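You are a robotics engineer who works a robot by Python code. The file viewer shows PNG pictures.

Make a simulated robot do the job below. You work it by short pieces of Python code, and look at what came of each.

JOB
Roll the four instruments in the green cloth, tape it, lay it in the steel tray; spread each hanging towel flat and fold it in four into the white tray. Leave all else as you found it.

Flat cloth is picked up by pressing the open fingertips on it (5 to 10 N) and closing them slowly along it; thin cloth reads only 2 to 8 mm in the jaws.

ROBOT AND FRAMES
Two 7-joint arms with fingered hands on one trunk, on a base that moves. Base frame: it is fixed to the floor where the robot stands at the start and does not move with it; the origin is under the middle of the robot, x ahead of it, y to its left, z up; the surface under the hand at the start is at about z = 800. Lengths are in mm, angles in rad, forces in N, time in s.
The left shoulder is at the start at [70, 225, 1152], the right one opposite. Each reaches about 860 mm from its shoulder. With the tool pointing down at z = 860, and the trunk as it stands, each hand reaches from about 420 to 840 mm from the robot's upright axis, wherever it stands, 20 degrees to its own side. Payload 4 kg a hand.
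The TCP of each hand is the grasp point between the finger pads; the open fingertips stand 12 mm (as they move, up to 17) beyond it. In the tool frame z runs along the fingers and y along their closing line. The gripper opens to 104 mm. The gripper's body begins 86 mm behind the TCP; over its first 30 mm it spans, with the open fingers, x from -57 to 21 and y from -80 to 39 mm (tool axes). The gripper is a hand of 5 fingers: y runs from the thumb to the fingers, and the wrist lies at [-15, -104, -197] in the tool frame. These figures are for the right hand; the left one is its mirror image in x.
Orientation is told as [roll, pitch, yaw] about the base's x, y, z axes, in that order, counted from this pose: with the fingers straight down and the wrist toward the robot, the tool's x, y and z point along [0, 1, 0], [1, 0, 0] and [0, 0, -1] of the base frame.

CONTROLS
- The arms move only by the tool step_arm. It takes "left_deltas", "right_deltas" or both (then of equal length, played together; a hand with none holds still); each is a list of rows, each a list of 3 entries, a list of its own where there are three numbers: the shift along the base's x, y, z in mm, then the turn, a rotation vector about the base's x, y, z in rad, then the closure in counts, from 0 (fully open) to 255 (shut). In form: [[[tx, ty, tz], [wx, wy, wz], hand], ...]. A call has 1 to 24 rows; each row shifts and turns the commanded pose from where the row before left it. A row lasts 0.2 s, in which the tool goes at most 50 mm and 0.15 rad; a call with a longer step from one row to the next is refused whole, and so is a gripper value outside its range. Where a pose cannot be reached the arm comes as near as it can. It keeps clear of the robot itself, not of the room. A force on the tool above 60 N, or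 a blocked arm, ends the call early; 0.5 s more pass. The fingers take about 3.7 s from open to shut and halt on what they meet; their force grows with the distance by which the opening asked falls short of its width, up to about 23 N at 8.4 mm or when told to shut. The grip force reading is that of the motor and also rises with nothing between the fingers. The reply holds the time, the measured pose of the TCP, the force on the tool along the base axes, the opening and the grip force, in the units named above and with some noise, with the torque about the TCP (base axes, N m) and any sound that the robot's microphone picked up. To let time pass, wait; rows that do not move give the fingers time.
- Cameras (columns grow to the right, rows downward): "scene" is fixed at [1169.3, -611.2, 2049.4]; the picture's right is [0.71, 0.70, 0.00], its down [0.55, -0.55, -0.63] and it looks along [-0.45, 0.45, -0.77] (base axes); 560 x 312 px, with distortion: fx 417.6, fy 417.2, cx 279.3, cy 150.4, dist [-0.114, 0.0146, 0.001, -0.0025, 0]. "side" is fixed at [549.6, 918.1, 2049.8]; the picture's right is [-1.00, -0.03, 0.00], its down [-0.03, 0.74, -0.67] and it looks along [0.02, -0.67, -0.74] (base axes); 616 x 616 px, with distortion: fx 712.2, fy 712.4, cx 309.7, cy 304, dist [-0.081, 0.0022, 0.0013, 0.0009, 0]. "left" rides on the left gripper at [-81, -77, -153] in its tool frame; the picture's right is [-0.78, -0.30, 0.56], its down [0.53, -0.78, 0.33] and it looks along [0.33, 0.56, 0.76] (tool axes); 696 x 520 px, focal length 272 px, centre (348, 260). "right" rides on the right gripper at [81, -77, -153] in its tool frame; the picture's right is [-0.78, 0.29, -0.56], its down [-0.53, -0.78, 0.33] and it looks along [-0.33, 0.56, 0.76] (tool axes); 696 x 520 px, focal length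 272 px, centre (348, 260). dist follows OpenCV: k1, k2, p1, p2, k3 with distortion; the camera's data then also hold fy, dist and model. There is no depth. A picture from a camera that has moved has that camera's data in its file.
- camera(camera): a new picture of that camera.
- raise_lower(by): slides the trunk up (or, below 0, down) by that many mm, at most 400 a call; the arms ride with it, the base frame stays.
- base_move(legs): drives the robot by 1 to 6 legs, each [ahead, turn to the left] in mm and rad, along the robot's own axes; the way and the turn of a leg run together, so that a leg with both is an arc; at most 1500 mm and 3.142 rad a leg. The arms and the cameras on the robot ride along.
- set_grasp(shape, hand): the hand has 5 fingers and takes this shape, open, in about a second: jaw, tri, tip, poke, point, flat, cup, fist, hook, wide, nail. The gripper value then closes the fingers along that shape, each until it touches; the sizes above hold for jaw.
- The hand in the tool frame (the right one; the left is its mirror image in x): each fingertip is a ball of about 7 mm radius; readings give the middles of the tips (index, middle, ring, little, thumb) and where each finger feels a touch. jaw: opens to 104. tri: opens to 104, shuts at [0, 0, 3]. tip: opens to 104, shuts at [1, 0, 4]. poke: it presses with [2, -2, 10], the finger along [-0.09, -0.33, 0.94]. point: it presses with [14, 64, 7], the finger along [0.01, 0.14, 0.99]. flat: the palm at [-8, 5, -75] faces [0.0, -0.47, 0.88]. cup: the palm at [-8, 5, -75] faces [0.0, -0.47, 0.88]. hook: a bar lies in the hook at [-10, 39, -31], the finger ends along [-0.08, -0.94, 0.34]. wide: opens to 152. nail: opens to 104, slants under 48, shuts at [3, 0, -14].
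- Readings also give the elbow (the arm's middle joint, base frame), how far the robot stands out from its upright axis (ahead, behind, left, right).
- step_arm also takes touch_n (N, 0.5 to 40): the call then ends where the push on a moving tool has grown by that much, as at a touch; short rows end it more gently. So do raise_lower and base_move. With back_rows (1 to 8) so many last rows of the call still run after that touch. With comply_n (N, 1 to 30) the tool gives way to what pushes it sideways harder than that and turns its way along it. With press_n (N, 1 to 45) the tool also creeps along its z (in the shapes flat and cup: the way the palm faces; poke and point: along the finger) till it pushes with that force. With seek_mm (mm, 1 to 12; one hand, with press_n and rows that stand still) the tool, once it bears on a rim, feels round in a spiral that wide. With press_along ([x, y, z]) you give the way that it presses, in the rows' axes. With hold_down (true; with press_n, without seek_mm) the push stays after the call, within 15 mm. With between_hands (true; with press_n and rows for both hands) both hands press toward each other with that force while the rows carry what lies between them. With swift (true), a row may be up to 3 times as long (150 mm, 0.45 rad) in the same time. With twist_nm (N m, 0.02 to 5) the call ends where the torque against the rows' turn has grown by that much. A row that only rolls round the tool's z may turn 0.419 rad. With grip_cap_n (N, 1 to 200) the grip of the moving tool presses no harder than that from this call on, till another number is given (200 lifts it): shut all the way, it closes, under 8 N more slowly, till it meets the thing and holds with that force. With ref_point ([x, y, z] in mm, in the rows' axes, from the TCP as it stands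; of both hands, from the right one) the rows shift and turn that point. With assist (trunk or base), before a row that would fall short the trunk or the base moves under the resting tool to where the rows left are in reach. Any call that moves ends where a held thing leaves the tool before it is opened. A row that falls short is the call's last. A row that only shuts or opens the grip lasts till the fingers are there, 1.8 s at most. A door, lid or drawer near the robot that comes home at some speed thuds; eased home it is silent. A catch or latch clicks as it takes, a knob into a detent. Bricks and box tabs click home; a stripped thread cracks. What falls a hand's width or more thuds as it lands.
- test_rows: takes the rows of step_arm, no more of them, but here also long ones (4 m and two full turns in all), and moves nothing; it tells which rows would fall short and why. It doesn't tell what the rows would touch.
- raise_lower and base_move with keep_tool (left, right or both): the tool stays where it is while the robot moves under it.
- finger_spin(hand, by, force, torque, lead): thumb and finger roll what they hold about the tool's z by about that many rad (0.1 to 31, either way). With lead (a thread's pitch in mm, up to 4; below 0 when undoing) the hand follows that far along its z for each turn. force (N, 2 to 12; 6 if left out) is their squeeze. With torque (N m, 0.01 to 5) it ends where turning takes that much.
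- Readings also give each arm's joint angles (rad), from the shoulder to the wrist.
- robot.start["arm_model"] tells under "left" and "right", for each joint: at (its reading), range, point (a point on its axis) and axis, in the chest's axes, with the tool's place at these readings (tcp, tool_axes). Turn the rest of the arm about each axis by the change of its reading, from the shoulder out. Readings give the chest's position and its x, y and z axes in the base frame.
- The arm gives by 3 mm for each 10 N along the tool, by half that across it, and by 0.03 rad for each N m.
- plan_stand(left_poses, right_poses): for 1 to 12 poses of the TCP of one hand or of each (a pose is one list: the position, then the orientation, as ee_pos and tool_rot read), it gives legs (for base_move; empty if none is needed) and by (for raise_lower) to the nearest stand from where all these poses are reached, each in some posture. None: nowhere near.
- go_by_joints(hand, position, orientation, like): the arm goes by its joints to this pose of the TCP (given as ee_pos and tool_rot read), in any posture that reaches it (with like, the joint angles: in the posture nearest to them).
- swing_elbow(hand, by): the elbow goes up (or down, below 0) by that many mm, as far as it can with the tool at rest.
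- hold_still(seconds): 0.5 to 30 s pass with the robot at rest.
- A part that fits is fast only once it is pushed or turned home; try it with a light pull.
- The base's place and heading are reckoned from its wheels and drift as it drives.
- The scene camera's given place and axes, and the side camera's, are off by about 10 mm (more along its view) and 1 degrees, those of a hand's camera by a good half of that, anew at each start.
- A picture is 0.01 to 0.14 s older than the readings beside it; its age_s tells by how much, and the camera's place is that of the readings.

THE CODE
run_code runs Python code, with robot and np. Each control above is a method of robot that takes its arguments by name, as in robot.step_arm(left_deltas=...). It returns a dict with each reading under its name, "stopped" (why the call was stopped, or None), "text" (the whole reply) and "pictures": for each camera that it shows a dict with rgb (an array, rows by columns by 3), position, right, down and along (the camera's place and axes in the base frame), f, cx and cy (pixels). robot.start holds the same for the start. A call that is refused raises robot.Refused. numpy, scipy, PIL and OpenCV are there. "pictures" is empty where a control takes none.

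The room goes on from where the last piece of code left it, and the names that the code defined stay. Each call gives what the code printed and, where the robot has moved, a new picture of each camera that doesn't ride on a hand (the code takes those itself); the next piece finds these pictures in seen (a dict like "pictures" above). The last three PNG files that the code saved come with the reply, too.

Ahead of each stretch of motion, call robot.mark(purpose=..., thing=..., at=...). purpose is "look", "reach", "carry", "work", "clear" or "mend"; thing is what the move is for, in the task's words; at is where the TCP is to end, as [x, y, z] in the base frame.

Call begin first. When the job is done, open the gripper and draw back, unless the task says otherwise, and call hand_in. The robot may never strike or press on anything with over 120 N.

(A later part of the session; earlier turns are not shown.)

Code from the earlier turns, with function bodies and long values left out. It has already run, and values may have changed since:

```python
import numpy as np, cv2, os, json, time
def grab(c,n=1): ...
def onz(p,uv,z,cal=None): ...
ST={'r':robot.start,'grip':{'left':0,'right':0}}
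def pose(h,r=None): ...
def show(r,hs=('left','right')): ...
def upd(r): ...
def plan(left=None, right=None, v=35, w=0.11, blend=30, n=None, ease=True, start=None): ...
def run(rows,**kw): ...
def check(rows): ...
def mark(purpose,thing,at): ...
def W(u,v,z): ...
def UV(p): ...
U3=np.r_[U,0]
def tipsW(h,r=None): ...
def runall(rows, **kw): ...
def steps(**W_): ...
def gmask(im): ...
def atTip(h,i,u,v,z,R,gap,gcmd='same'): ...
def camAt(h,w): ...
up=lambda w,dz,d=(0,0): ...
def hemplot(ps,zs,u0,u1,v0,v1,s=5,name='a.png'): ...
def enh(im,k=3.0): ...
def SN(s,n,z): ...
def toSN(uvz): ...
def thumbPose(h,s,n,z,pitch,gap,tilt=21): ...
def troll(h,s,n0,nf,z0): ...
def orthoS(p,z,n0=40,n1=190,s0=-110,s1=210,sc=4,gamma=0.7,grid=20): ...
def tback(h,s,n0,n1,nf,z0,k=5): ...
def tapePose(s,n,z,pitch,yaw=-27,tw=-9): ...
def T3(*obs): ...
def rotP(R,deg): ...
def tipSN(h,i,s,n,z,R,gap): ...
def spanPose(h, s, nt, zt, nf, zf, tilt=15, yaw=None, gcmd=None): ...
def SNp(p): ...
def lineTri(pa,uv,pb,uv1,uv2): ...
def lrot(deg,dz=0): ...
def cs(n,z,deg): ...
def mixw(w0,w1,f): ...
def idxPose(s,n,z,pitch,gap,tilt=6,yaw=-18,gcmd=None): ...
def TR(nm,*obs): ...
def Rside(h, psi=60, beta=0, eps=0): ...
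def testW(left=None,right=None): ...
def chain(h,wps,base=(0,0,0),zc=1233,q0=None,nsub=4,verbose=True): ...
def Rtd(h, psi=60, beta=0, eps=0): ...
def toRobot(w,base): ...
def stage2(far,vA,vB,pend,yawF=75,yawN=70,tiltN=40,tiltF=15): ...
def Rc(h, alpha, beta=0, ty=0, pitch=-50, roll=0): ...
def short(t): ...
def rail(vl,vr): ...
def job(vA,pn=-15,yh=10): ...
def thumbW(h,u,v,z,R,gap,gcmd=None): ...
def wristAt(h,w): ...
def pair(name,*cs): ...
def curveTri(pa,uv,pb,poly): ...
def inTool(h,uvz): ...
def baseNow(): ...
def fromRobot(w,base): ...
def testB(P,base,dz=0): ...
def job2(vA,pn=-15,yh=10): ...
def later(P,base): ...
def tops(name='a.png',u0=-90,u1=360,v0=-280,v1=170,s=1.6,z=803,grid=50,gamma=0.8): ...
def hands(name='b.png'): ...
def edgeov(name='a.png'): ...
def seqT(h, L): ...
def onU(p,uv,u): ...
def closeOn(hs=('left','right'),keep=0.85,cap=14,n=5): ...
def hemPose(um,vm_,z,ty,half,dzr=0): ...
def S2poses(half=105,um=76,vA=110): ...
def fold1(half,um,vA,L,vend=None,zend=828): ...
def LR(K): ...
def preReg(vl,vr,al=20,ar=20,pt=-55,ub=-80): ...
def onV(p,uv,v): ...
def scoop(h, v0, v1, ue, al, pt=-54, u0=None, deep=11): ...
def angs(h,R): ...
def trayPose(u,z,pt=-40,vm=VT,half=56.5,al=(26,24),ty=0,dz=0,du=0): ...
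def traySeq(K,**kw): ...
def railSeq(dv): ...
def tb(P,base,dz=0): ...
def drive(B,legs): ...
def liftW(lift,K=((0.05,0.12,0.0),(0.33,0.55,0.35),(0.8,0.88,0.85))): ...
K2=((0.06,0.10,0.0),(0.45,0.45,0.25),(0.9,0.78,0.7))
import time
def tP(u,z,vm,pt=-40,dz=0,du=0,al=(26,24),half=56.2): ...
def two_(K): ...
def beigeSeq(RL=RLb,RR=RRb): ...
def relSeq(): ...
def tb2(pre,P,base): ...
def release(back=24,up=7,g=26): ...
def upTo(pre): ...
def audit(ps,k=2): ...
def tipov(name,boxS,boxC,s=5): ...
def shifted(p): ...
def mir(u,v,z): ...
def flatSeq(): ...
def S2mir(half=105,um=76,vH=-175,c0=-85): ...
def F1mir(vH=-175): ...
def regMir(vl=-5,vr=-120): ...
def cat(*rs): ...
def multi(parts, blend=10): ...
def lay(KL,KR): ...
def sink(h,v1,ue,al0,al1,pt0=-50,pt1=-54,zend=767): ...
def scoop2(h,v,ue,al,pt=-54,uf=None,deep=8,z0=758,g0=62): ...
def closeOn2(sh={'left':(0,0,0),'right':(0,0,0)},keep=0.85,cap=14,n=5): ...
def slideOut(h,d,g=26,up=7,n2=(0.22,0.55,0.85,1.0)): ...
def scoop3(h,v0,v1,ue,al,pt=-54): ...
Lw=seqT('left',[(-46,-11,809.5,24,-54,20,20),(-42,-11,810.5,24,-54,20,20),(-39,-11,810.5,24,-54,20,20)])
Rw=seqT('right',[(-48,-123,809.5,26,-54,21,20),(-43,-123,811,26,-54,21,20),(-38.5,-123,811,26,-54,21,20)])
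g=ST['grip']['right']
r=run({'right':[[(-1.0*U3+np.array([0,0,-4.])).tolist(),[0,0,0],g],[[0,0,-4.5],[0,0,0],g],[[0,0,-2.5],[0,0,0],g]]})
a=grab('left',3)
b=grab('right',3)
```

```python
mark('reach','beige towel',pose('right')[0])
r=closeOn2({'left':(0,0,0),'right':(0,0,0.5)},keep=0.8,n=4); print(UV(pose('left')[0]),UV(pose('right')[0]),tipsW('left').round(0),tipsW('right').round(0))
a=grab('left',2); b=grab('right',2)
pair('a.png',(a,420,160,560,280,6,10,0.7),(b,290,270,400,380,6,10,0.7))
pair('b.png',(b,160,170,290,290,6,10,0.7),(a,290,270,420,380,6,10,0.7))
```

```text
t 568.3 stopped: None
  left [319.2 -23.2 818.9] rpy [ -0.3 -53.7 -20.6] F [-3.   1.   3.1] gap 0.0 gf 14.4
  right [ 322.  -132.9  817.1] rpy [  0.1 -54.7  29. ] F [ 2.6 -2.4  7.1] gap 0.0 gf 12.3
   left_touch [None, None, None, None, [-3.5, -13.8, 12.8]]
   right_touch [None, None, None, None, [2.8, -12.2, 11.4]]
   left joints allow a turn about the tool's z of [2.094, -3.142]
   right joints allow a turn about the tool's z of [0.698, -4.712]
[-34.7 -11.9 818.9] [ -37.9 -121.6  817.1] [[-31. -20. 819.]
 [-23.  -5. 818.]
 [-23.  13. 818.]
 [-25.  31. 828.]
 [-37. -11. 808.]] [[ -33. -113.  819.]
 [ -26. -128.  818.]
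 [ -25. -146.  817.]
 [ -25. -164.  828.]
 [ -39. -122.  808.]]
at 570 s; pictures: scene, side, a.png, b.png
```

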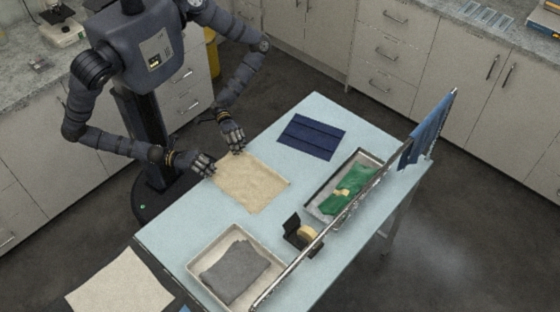

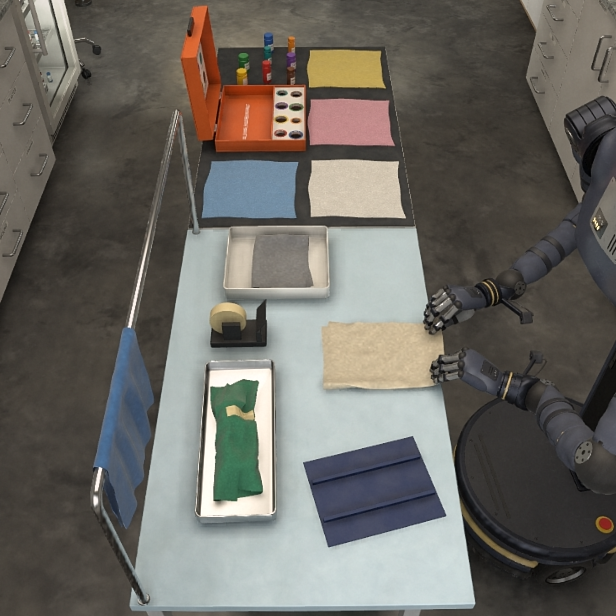

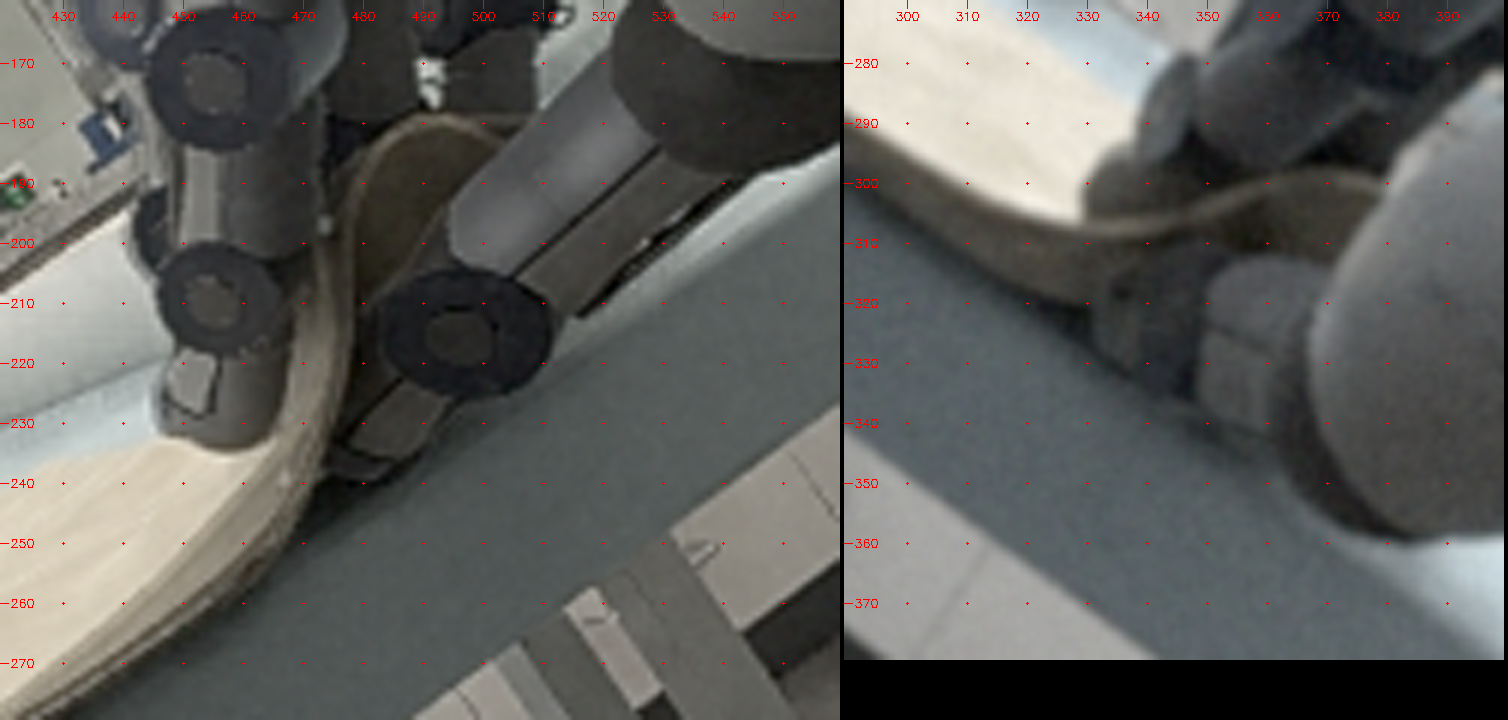

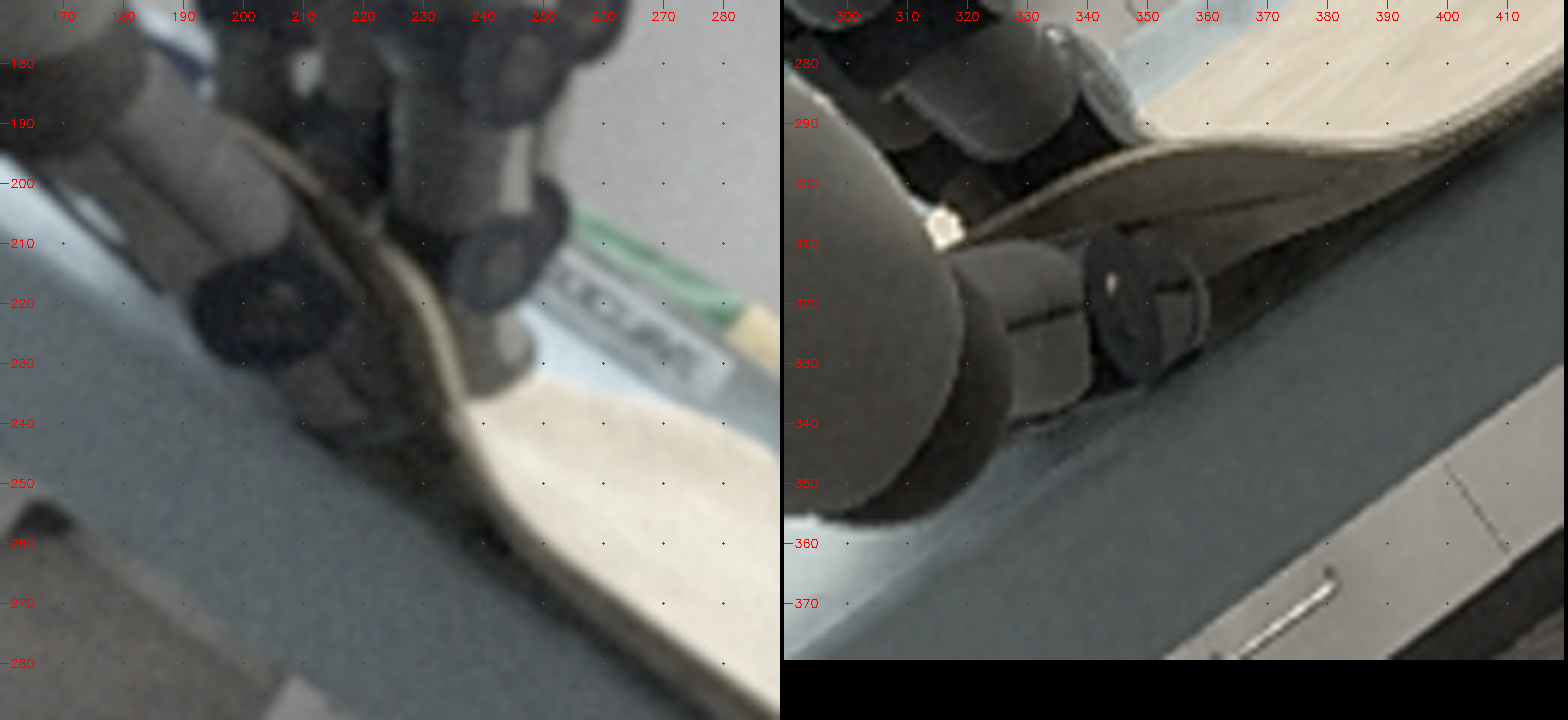

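```python
B0=baseNow(); pl,Rl=pose('left'); pr,Rr=pose('right'); half=np.linalg.norm(pl-pr)/2; print(half)
def trayAll(BT,al=(24,26)):
    hv=trayPose(240,1125,-40,al=al,half=half)
    PT=traySeq([(232,1075,-40),(300,1015,-38),(370,950,-36),(330,915,-35),(262,850,-32),(225,870,-32)],al=al,half=half)
    lift=[fromRobot(toRobot(w,BT),B0) for w in hv]
    Wl,Wr=liftW(lift,K2)
    TT={h:[fromRobot(toRobot(w,BT),B0) for w in PT[h]] for h in PT}
    return Wl,Wr,TT,lift
for s,hd in [(170,-24),(170,-14),(185,-14),(185,-5),(200,-5),(185,3),(200,11)]:
    BT=drive(B0,[(s,hd-B0[2])]); Wl,Wr,TT,lift=trayAll(BT)
    print(s,np.array(BT),UV(lift[0][0]).round(0),UV(lift[1][0]).round(0),short(testW(Wl+TT['left'],Wr+TT['right'])))
def blueSeq(RL=Rtd('left',62,5,15),RR=Rtd('right',56,5,15)):
    L=[thumbW('left',470,452,1070,RL,44),thumbW('left',533,425,1070,RL,44),thumbW('left',545,414,1016,RL,44),(W(534,397,1022),RL,0),
       (W(455,397,1075),Rtd('left',70,16,20),0),(W(420,397,1172),Rtd('left',70,50,38),0),(W(430,397,1290),Rc('left',45,0,0,-45),0)]
    R=[thumbW('right',465,148,1050,RR,44),thumbW('right',528,180,1045,RR,44),thumbW('right',537,192,1014,RR,44),(W(528,207,1020),RR,0),
       (W(455,207,1075),Rtd('right',66,16,20),0),(W(420,207,1172),Rtd('right',66,52,38),0),(W(430,207,1290),Rc('right',45,0,0,-45),0)]
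    return {'left':L,'right':R}
PU=blueSeq(); mid={'left':[(W(150,20,1000),Rc('left',30,0,0,-45),30)],'right':[(W(150,-170,1000),Rc('right',30,0,0,-45),30)]}
for B in [(200,130,15),(210,90,20),(210,60,30),(230,50,25),(230,50,40),(220,10,35),(240,10,30),(200,80,40)]:
    print(B,'leg %.0f'%np.hypot(B[0]-300,B[1]-445),tb2(mid,PU,B))
```

```text
54.8752448741689
170 [  84.8 -133.3  -24. ] [  83.   70. 1125.] [ 147.  -20. 1125.] OK
170 [  87.1 -118.8  -14. ] [ 105.  -38. 1125.] [ 152. -137. 1125.] OK
185 [ 102.  -119.2  -14. ] [  91.  -43. 1125.] [ 138. -142. 1125.] OK
185 [ 102.6 -104.7   -5. ] [  93. -141. 1125.] [ 124. -246. 1125.] OK
200 [ 117.5 -103.9   -5. ] [  79. -145. 1125.] [ 110. -250. 1125.] OK
185 [101.9 -91.8   3. ] [  82. -227. 1125.] [  97. -336. 1125.] OK
200 [114.8 -76.2  11. ] [  43. -313. 1125.] [  43. -423. 1125.] OK
(200, 130, 15) leg 330 l:row 8  119.0
(210, 90, 20) leg 366 l:row 7, 8  22.0
(210, 60, 30) leg 395 l:row 3, 4, 5, 7, 8  22.0
(230, 50, 25) leg 401 l:row 4, 5, 7, 8  14.0
(230, 50, 40) leg 401 l:row 3, 4, 5, 6, 7, 8  69.0 | r:row 7, 8  20.0
(220, 10, 35) leg 442 l:row 2, 3, 4, 5, 6, 7, 8  7.0
(240, 10, 30) leg 439 l:row 3, 4, 5, 6, 7, 8  23.0
(200, 80, 40) leg 378 l:row 2, 3, 4, 5, 6, 7, 8  6.0
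at 570 s; pictures: scene, side
```

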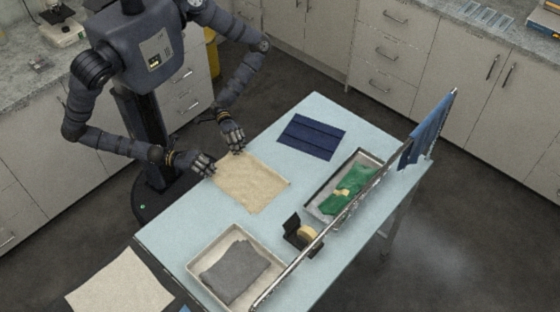

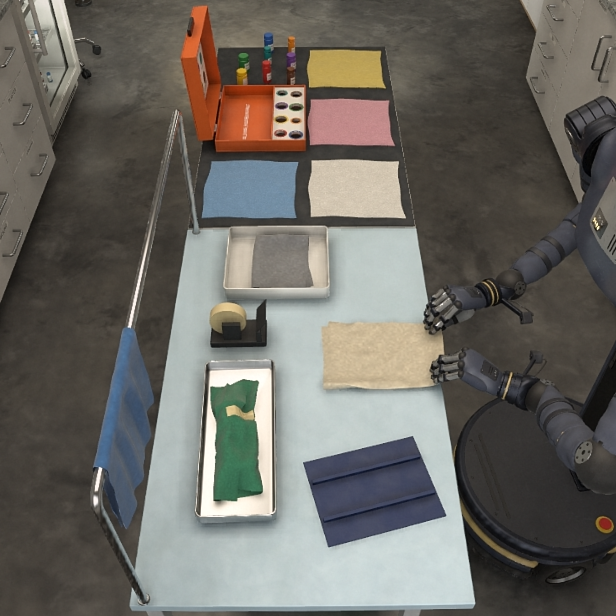

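```python
legsT=[(175,3-B0[2])]; BT=drive(B0,legsT); Wl,Wr,TT,lift=trayAll(BT)
K3=((0.07,0.15,0.05),(0.42,0.47,0.35),(0.85,0.8,0.8))
Wl,Wr=liftW(lift,K3)
for x,y in zip(Wl,Wr): print(UV(x[0]).round(0),UV(y[0]).round(0))
print(short(testW(Wl+TT['left'],Wr+TT['right'])))
mark('carry','beige towel',lift[1][0])
rows,_=plan(Wl[:1],Wr[:1],v=14); r=runall(rows); show(r)
a=grab('left',2); b=grab('right',2)
pair('b.png',(a,280,160,560,400,3.3,20,0.7),(b,140,160,420,400,3.3,20,0.7))
```

```text
[-26. -27. 865.] [ -28. -136.  863.]
[  19. -101.  963.] [  22. -211.  962.]
[  73. -193. 1064.] [  85. -302. 1063.]
[  91. -225. 1125.] [ 107. -334. 1125.]
OK
t 571.8 stopped: None
  left [327.3 -37.7 864. ] rpy [ -0.1 -53.1 -20.7] F [-1.6  1.3  0.4] gap 0.0 gf 14.0
  right [ 332.4 -147.1  860.9] rpy [ -0.4 -53.8  29.9] F [ 2.7 -4.9  2.1] gap 0.0 gf 13.8
   left joints allow a turn about the tool's z of [2.094, -2.967]
   right joints allow a turn about the tool's z of [0.524, -4.712]
at 572 s; pictures: scene, side, b.png
```

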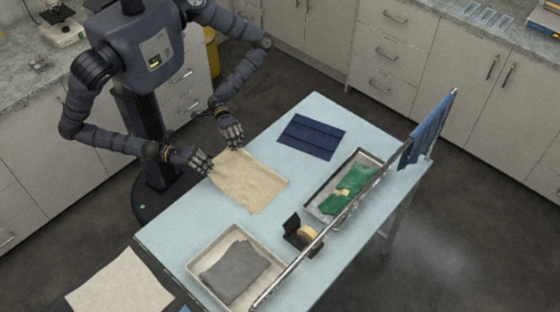

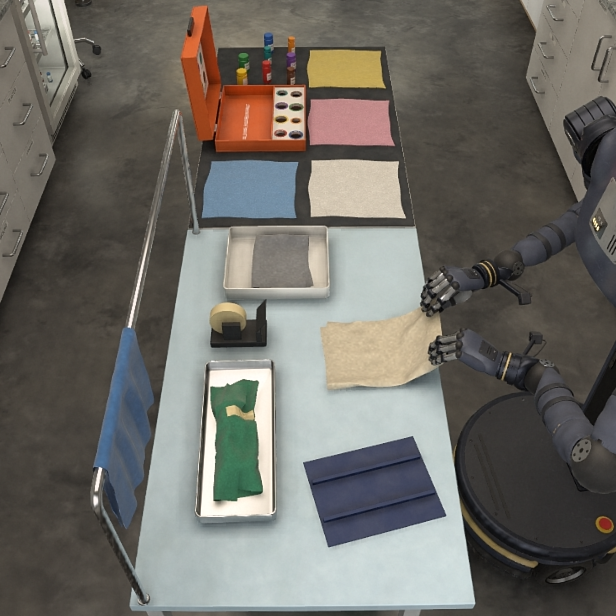

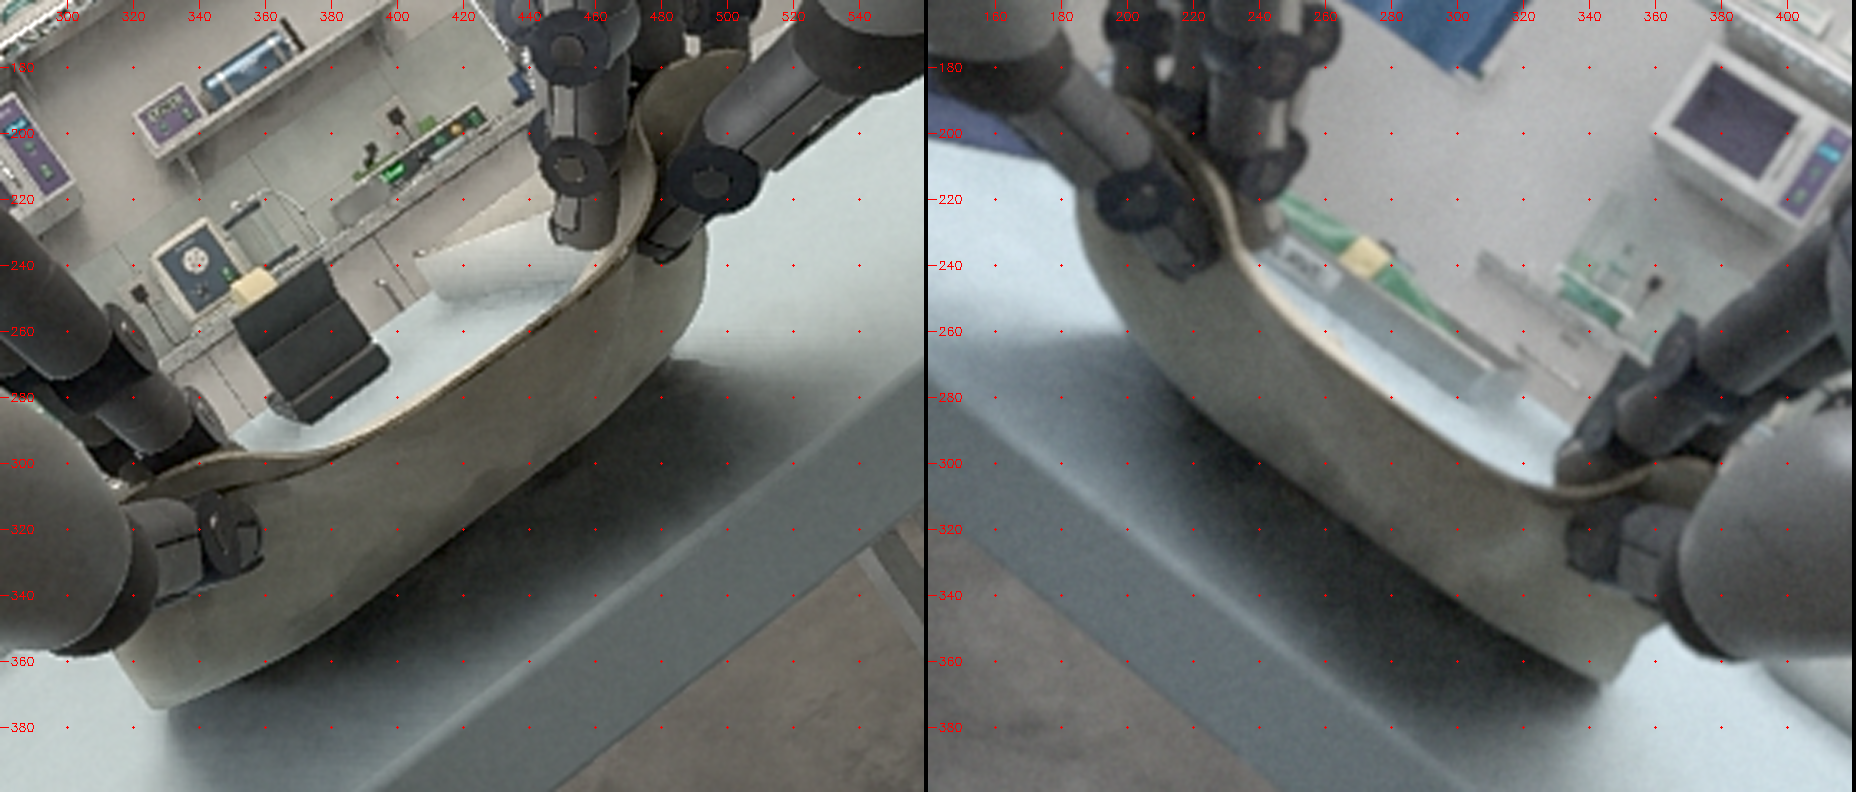

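```python
def mids(cs,lift,frs):
    pl,Rl=pose('left'); pr,Rr=pose('right'); e0=(pl-pr)/2; e0[2]=0; e1=(lift[0][0]-lift[1][0])/2; Wl=[];Wr=[]
    for c,fr in zip(cs,frs):
        e=e0+(e1-e0)*fr; e*=half/np.linalg.norm(e); c=W(*c)
        Wl.append((c+e,mixw((pl,Rl),lift[0],fr)[1])); Wr.append((c-e,mixw((pr,Rr),lift[1],fr)[1]))
    return Wl+[lift[0]],Wr+[lift[1]]
Wl,Wr=mids([(35,-100,975),(92,-150,1065)],lift,(0.35,0.7))
rows,ps=plan(Wl,Wr,v=26,blend=45); t=short(check(rows)); t2=short(testW(Wl+TT['left'],Wr+TT['right'])); print(len(rows['left']),t,t2)
if t=='OK' and t2=='OK':
    r=runall(rows); show(r); print(r['left_joint angles'],r['right_joint angles'])
    a=grab('left',1); b=grab('right',1); hands('b.png')
    S2=grab('side',1); C2=grab('scene',1)
    pair('a.png',(S2,300,120,480,320,4,20,0.8),(C2,130,110,290,260,5,20,0.8))
```

```text
17 OK OK
t 575.8 stopped: None
  left [ 456.  -229.9 1125.5] rpy [  0.  -39.8 -12.7] F [-1.1 -0.4  0.7] gap 0.0 gf 12.9
  right [ 478.5 -336.8 1125.9] rpy [  0.3 -39.9  36.9] F [1.8 0.4 1.6] gap 0.0 gf 13.4
   left joints allow a turn about the tool's z of [1.396, -0.698]
   right joints allow a turn about the tool's z of [1.571, -3.316]
[1.419, -0.072, -1.525, 1.808, 0.105, -1.478, 1.457] [0.054, 0.742, 0.461, 2.19, 1.278, -1.047, -0.216]
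at 577 s; pictures: scene, side, b.png, a.png
```

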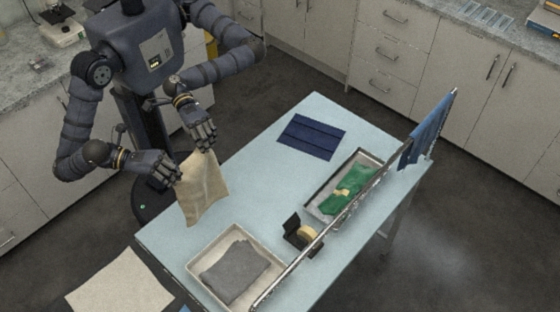

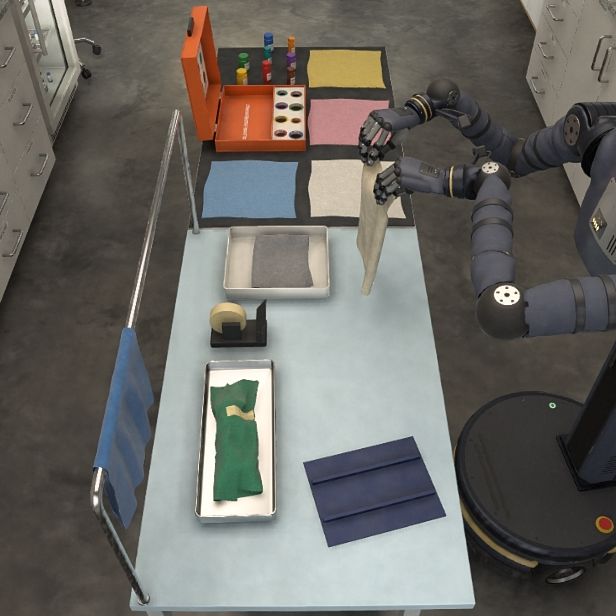

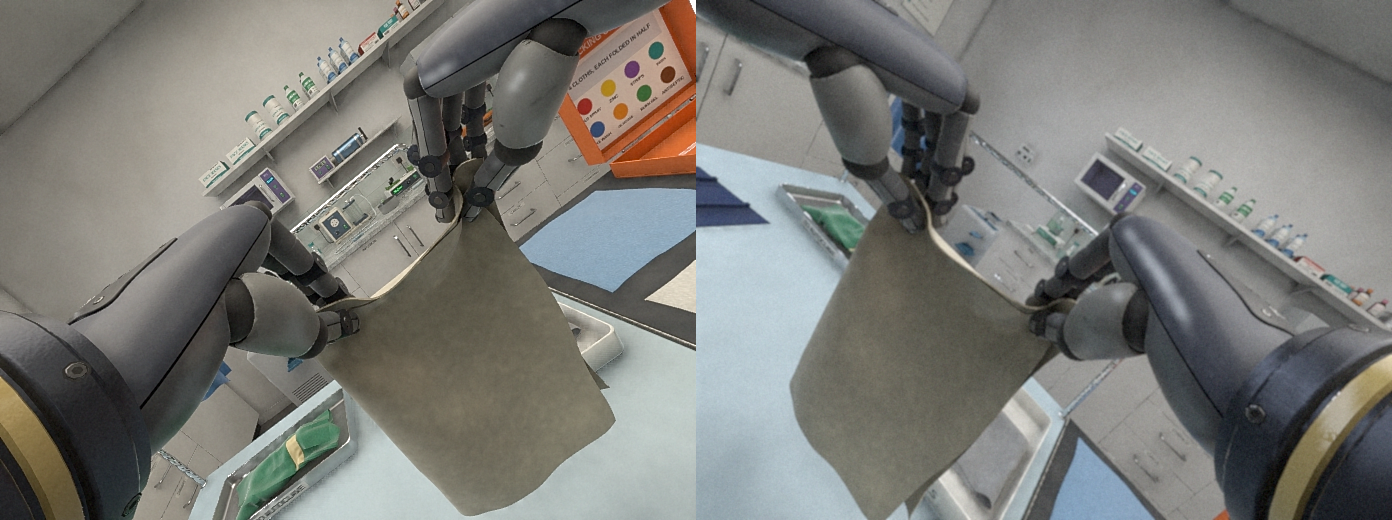

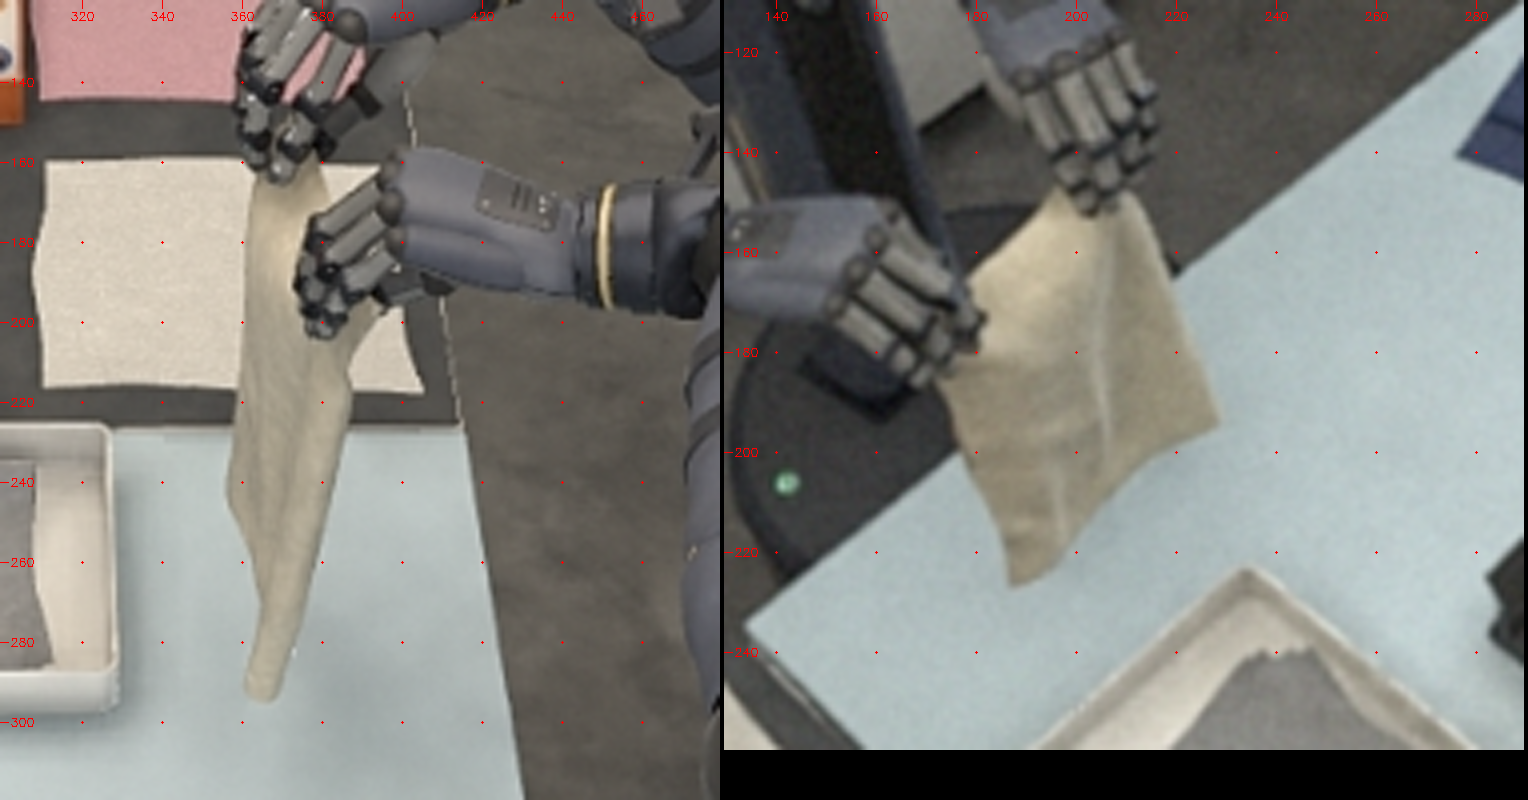

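```python
TR('fold corner',(S2,(364,295)),(C2,(228.5,194))); TR('hem corner',(S2,(357,243)),(C2,(187,227)))
r=upd(robot.base_move(legs=[[s,float(np.radians(t))] for s,t in legsT])); show(r); print(baseNow(), UV(pose('left')[0]),UV(pose('right')[0]))
time.sleep(2.3)
a=grab('left',1); b=grab('right',1); hands('b.png')
S2=grab('side',3); C2=grab('scene',3)
pair('a.png',(S2,210,120,370,320,4.5,10,0.8),(C2,150,150,300,312,5.5,10,0.8))
```

```text
fold corner [ 119.2 -181.4  868.4] [-0.1  0.  -0.1 -0.1]
hem corner [ 121.2 -358.2  866.3] [ 1.7 -1.   2.2  1.4]
t 578.8 stopped: None
  left [ 603.4 -283.5 1126. ] rpy [  0.  -39.9 -20.9] F [-1.4  1.5  0. ] gap 0.0 gf 14.0
  right [ 610.2 -392.5 1126.1] rpy [  0.3 -40.   29.2] F [ 2.7 -2.5  0.7] gap 0.0 gf 14.0
(88.3, -93.2, np.float64(3.003753070040508)) [ 235.  -287.2 1126. ] [ 235.9 -396.4 1126.1]
at 582 s; pictures: scene, side, b.png, a.png
```

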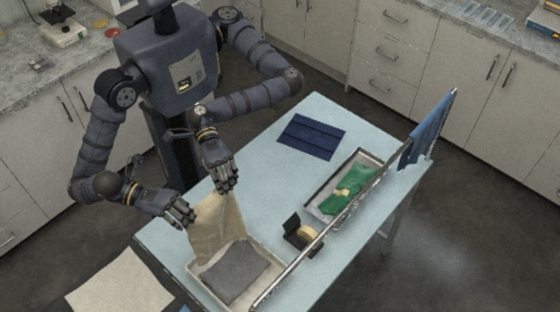

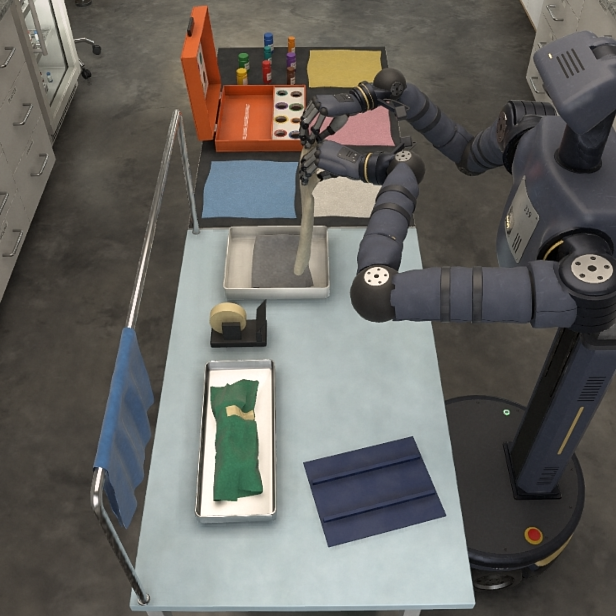

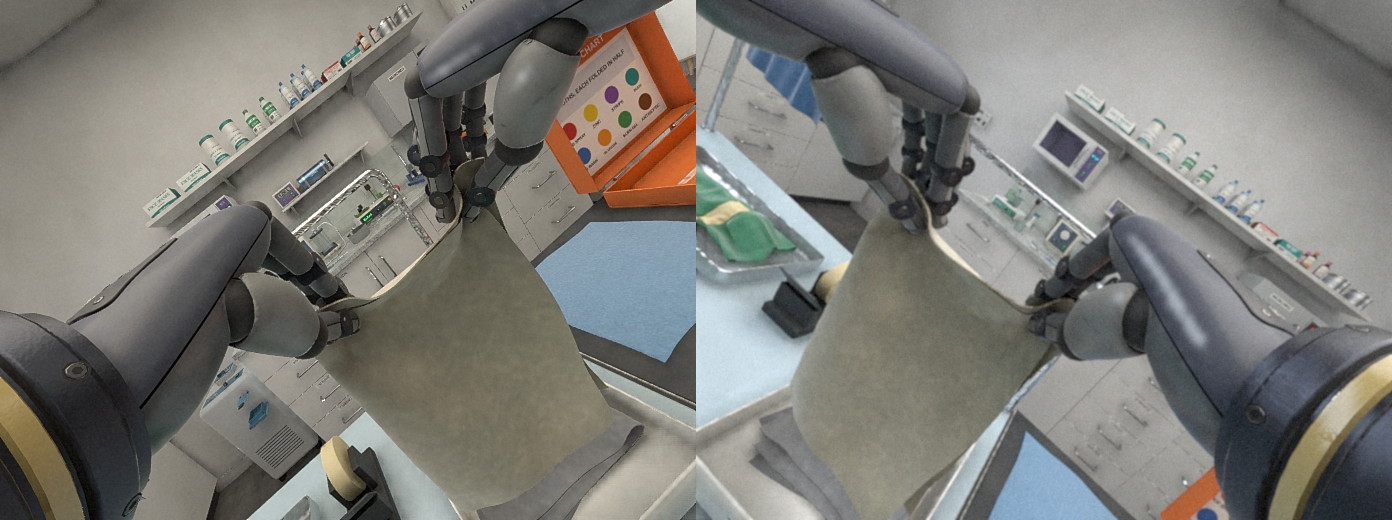

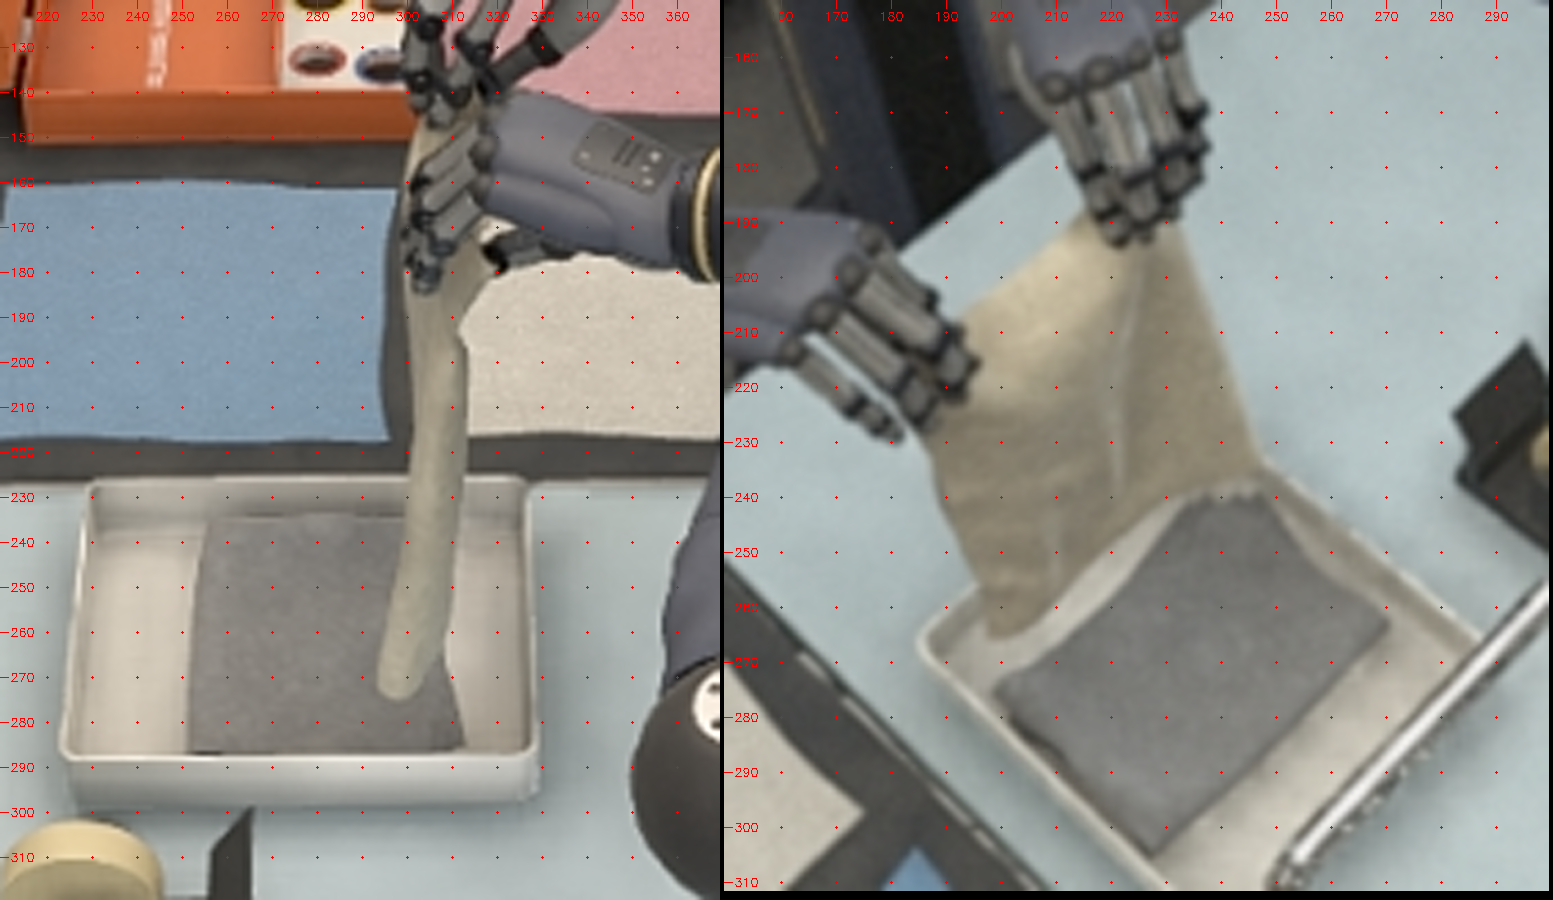

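```python
TR('fold corner',(S2,(297.5,274.5)),(C2,(247.5,234)))
TR('hem corner top layer',(a,(612,405)),(C2,(198,265)))
TR('hem corner inner',(a,(615,422)),(C2,(199,265.5)))
TR('grey far R',(S2,(255.5,235)),(C2,(227.5,304.5)))
TR('grey far L',(S2,(251,286.5)),(C2,(270.5,263)))
TR('grey near R',(a,(644,429)),(C2,(199,275)))
pair('b.png',(a,440,340,696,520,3.5,10,0.8),(b,30,360,290,520,3.5,10,0.8))
```

```text
fold corner [ 271.1 -247.   867.6] [-0.8  0.4 -1.1 -0.6]
hem corner top layer [ 239.5 -420.9  866.7] [ 0.2 -0.1  0.8 -0.2]
hem corner inner [ 237.6 -413.5  850.7] [ 0.5 -0.4  2.  -0.5]
grey far R [ 377.4 -438.3  818.3] [ 0.1 -0.   0.1  0. ]
grey far L [ 380.8 -255.1  820.7] [-0.3  0.1 -0.3 -0.2]
grey near R [ 239.  -435.5  811.9] [-0.3  0.2 -1.1  0.2]
at 582 s; pictures: b.png
```

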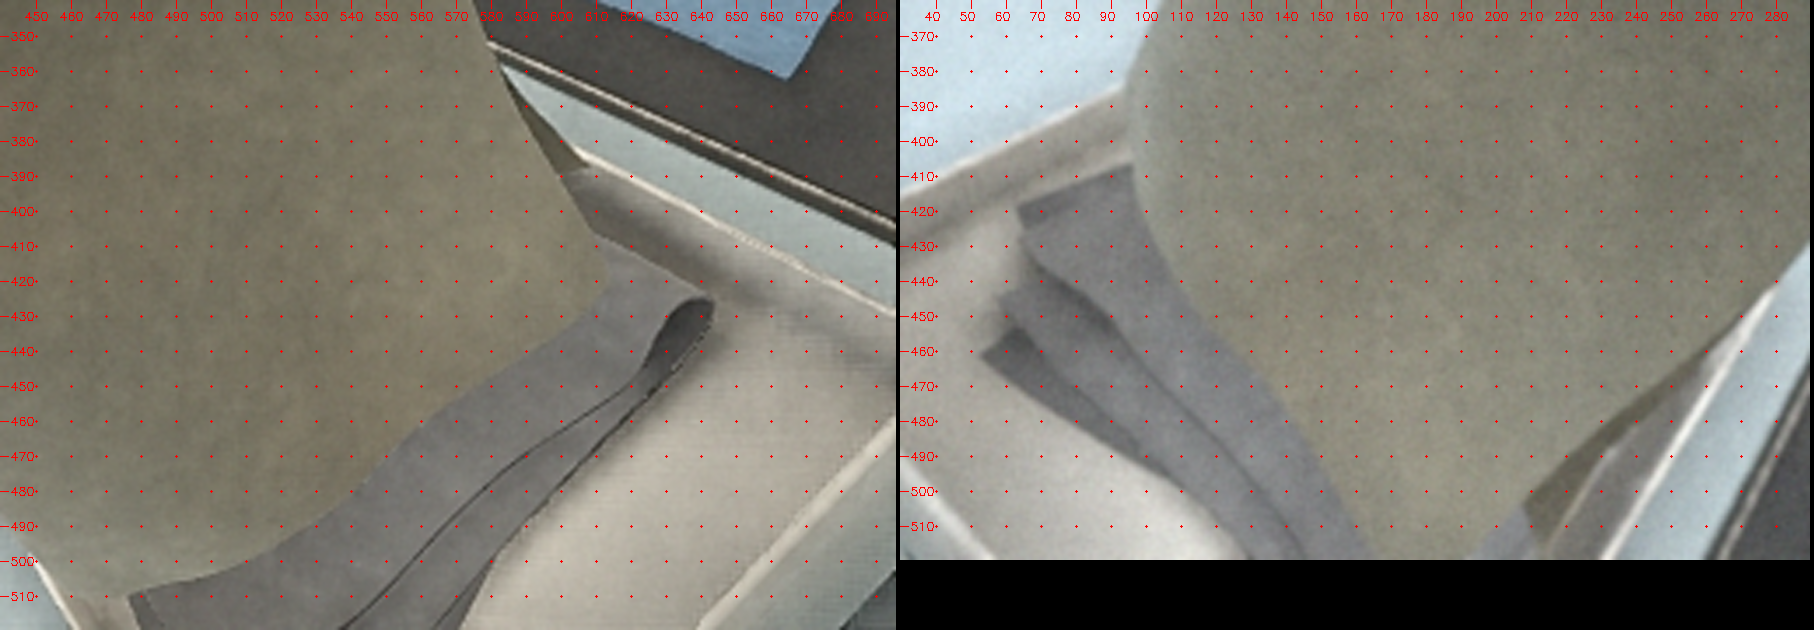

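```python
def two_(K,al=(24,26)):
    P=[tP(*k,al=al,half=half-0.3) for k in K]; return [p[0] for p in P],[p[1] for p in P]
Wl,Wr=two_([(228,1098,-345,-40,0,12),(227,1077,-345,-39,0,13),(241,1069,-345,-39,0,12),(280,1039,-345,-38,0,9),(371,950,-344,-36,0,2)])
Bl,Br=two_([(333,918,-344,-35),(292,875,-344,-33),(260,845,-344,-32)])
rows,_=plan(Wl,Wr,v=13,blend=8); t=short(check(rows)); t2=short(testW(Wl+Bl,Wr+Br)); print(t,t2)
if t=='OK' and t2=='OK':
    mark('work','beige towel',Br[-1][0])
    r=runall(rows); show(r); print(UV(np.array(r['left_elbow'])),UV(np.array(r['right_elbow'])))
    a=grab('left',1); b=grab('right',1); hands('b.png')
    S2=grab('side',2); C2=grab('scene',2)
    pair('a.png',(S2,200,150,360,320,5,10,0.8),(C2,160,170,320,312,5,10,0.8))
```

```text
OK OK
t 586.5 stopped: None
  left [ 740.3 -278.5  949.8] rpy [  0.3 -36.  -20.9] F [-2.7  1.   0.2] gap 0.0 gf 14.0
  right [ 748.5 -387.1  949.7] rpy [ -0.2 -36.1  29.1] F [ 1.3 -2.1  2.3] gap 0.0 gf 13.6
   left joints allow a turn about the tool's z of [1.745, -0.524]
   right joints allow a turn about the tool's z of [1.571, -2.618]
[ 101.    95.1 1107. ] [ -99.7 -467.9  971. ]
at 587 s; pictures: scene, side, b.png, a.png
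```

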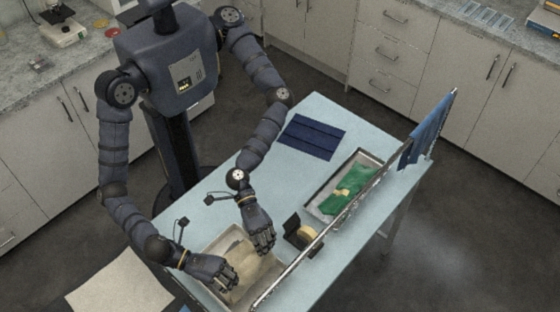

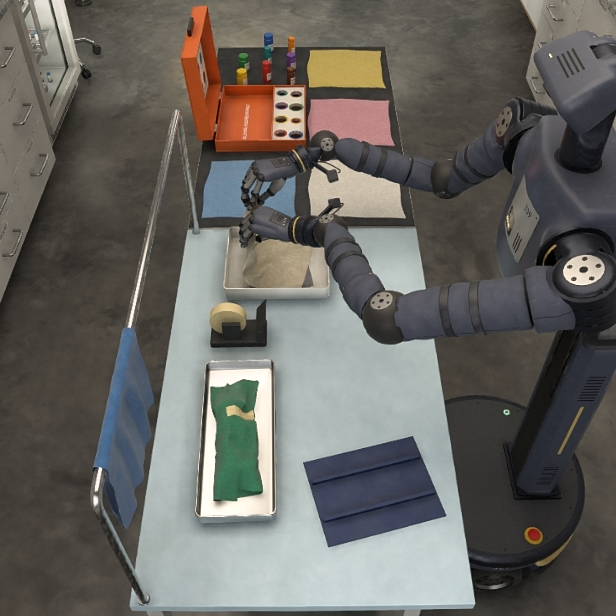

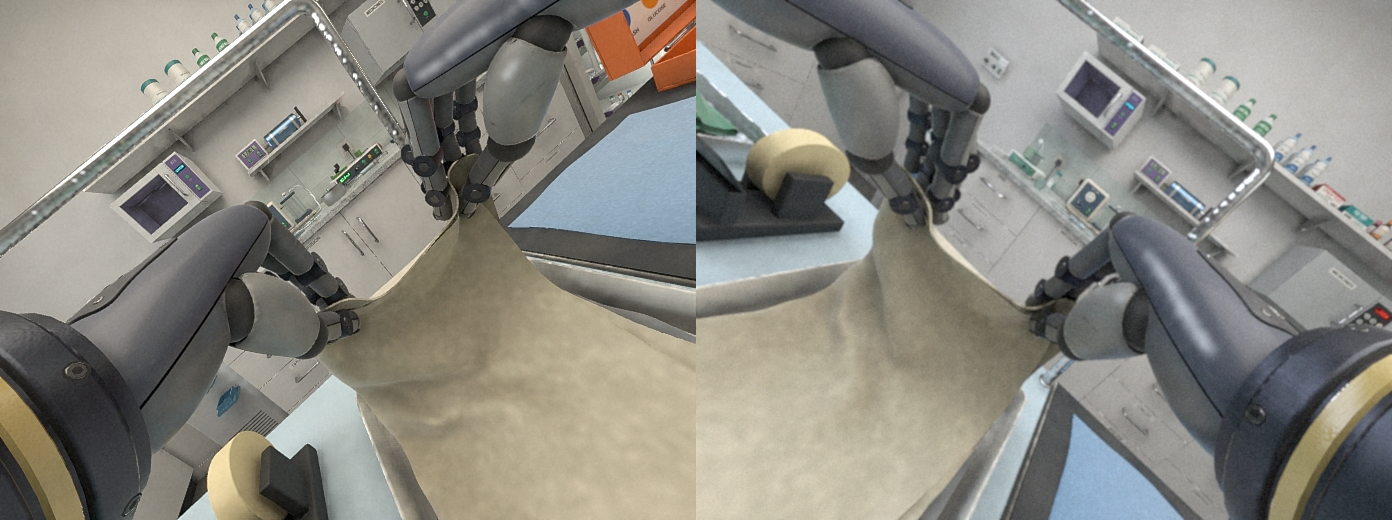

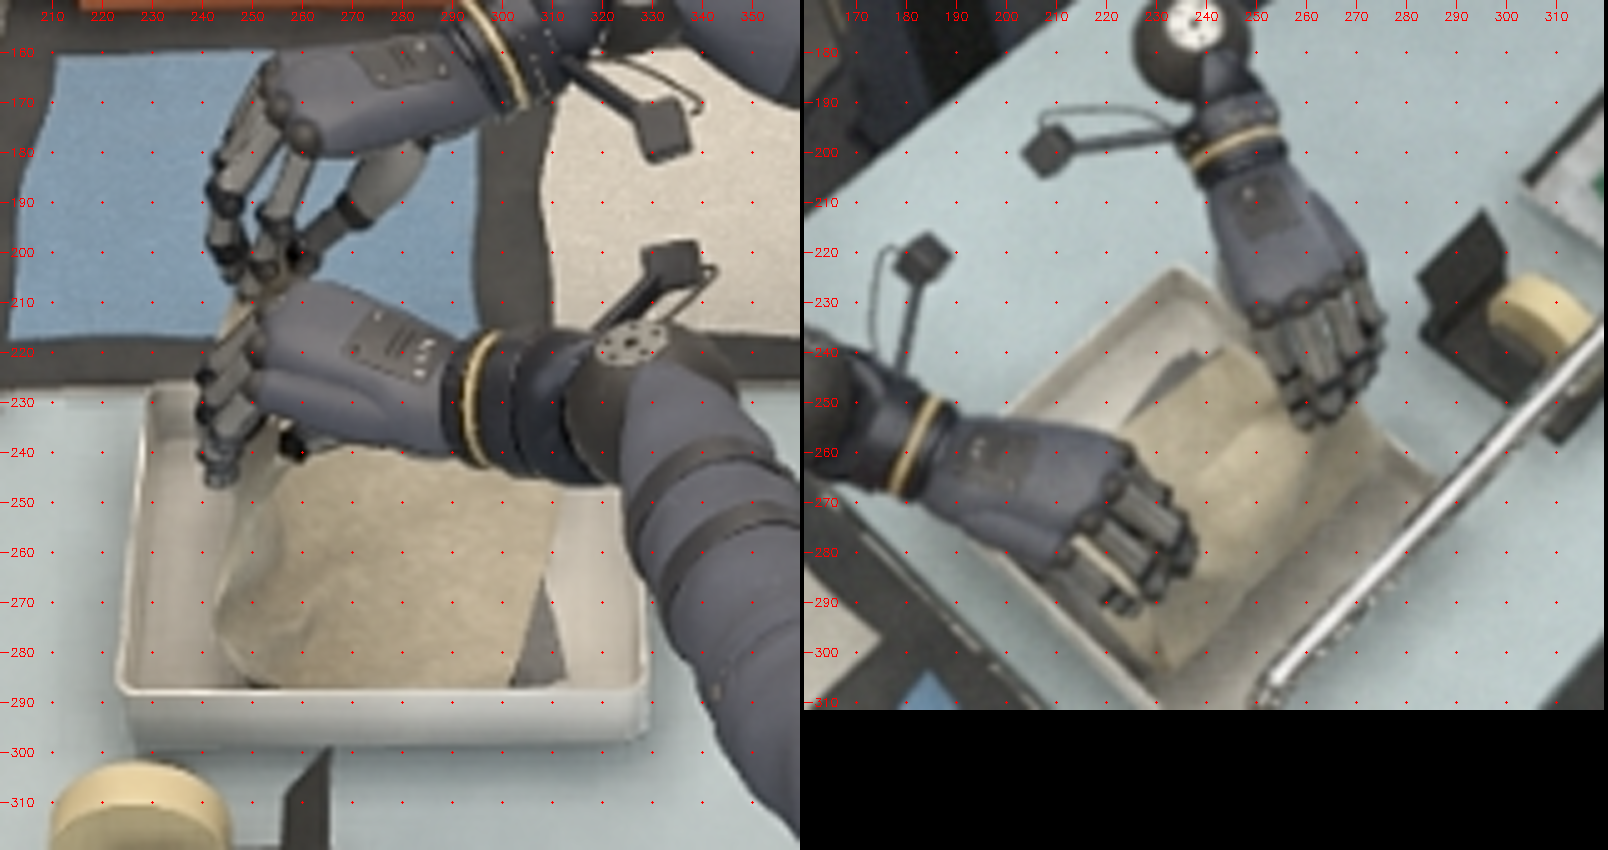

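```python
print('free end side',UV(onz(S2,[(301.5,286),(305,273),(308.5,262),(311,249)],820)).round(0))
print('free end scene',UV(onz(C2,[(243,240),(234,247),(225,256)],820)).round(0))
print('left cam edges',UV(onz(a,[(600,302),(690,342),(420,485),(440,518)],826)).round(0))
print('right cam edges',UV(onz(b,[(2,317),(100,296),(225,510),(255,478)],826)).round(0))
print('rim L',UV(onz(a,[(600,272),(690,290),(370,440),(400,518)],837)).round(0))
print('rim R',UV(onz(b,[(2,286),(100,268),(275,515),(305,440)],837)).round(0))
```

```text
free end side [[ 260. -257.  820.]
 [ 252. -300.  820.]
 [ 243. -337.  820.]
 [ 237. -383.  820.]]
free end scene [[ 260. -256.  820.]
 [ 256. -293.  820.]
 [ 257. -335.  820.]]
left cam edges [[ 339. -433.  826.]
 [ 288. -425.  826.]
 [ 335. -248.  826.]
 [ 313. -250.  826.]]
right cam edges [[ 298. -241.  826.]
 [ 351. -244.  826.]
 [ 315. -424.  826.]
 [ 341. -429.  826.]]
rim L [[ 347. -452.  837.]
 [ 299. -452.  837.]
 [ 382. -230.  837.]
 [ 322. -230.  837.]]
rim R [[ 303. -226.  837.]
 [ 359. -224.  837.]
 [ 327. -451.  837.]
 [ 383. -446.  837.]]
at 587 s; pictures: none, as the robot has not moved
```

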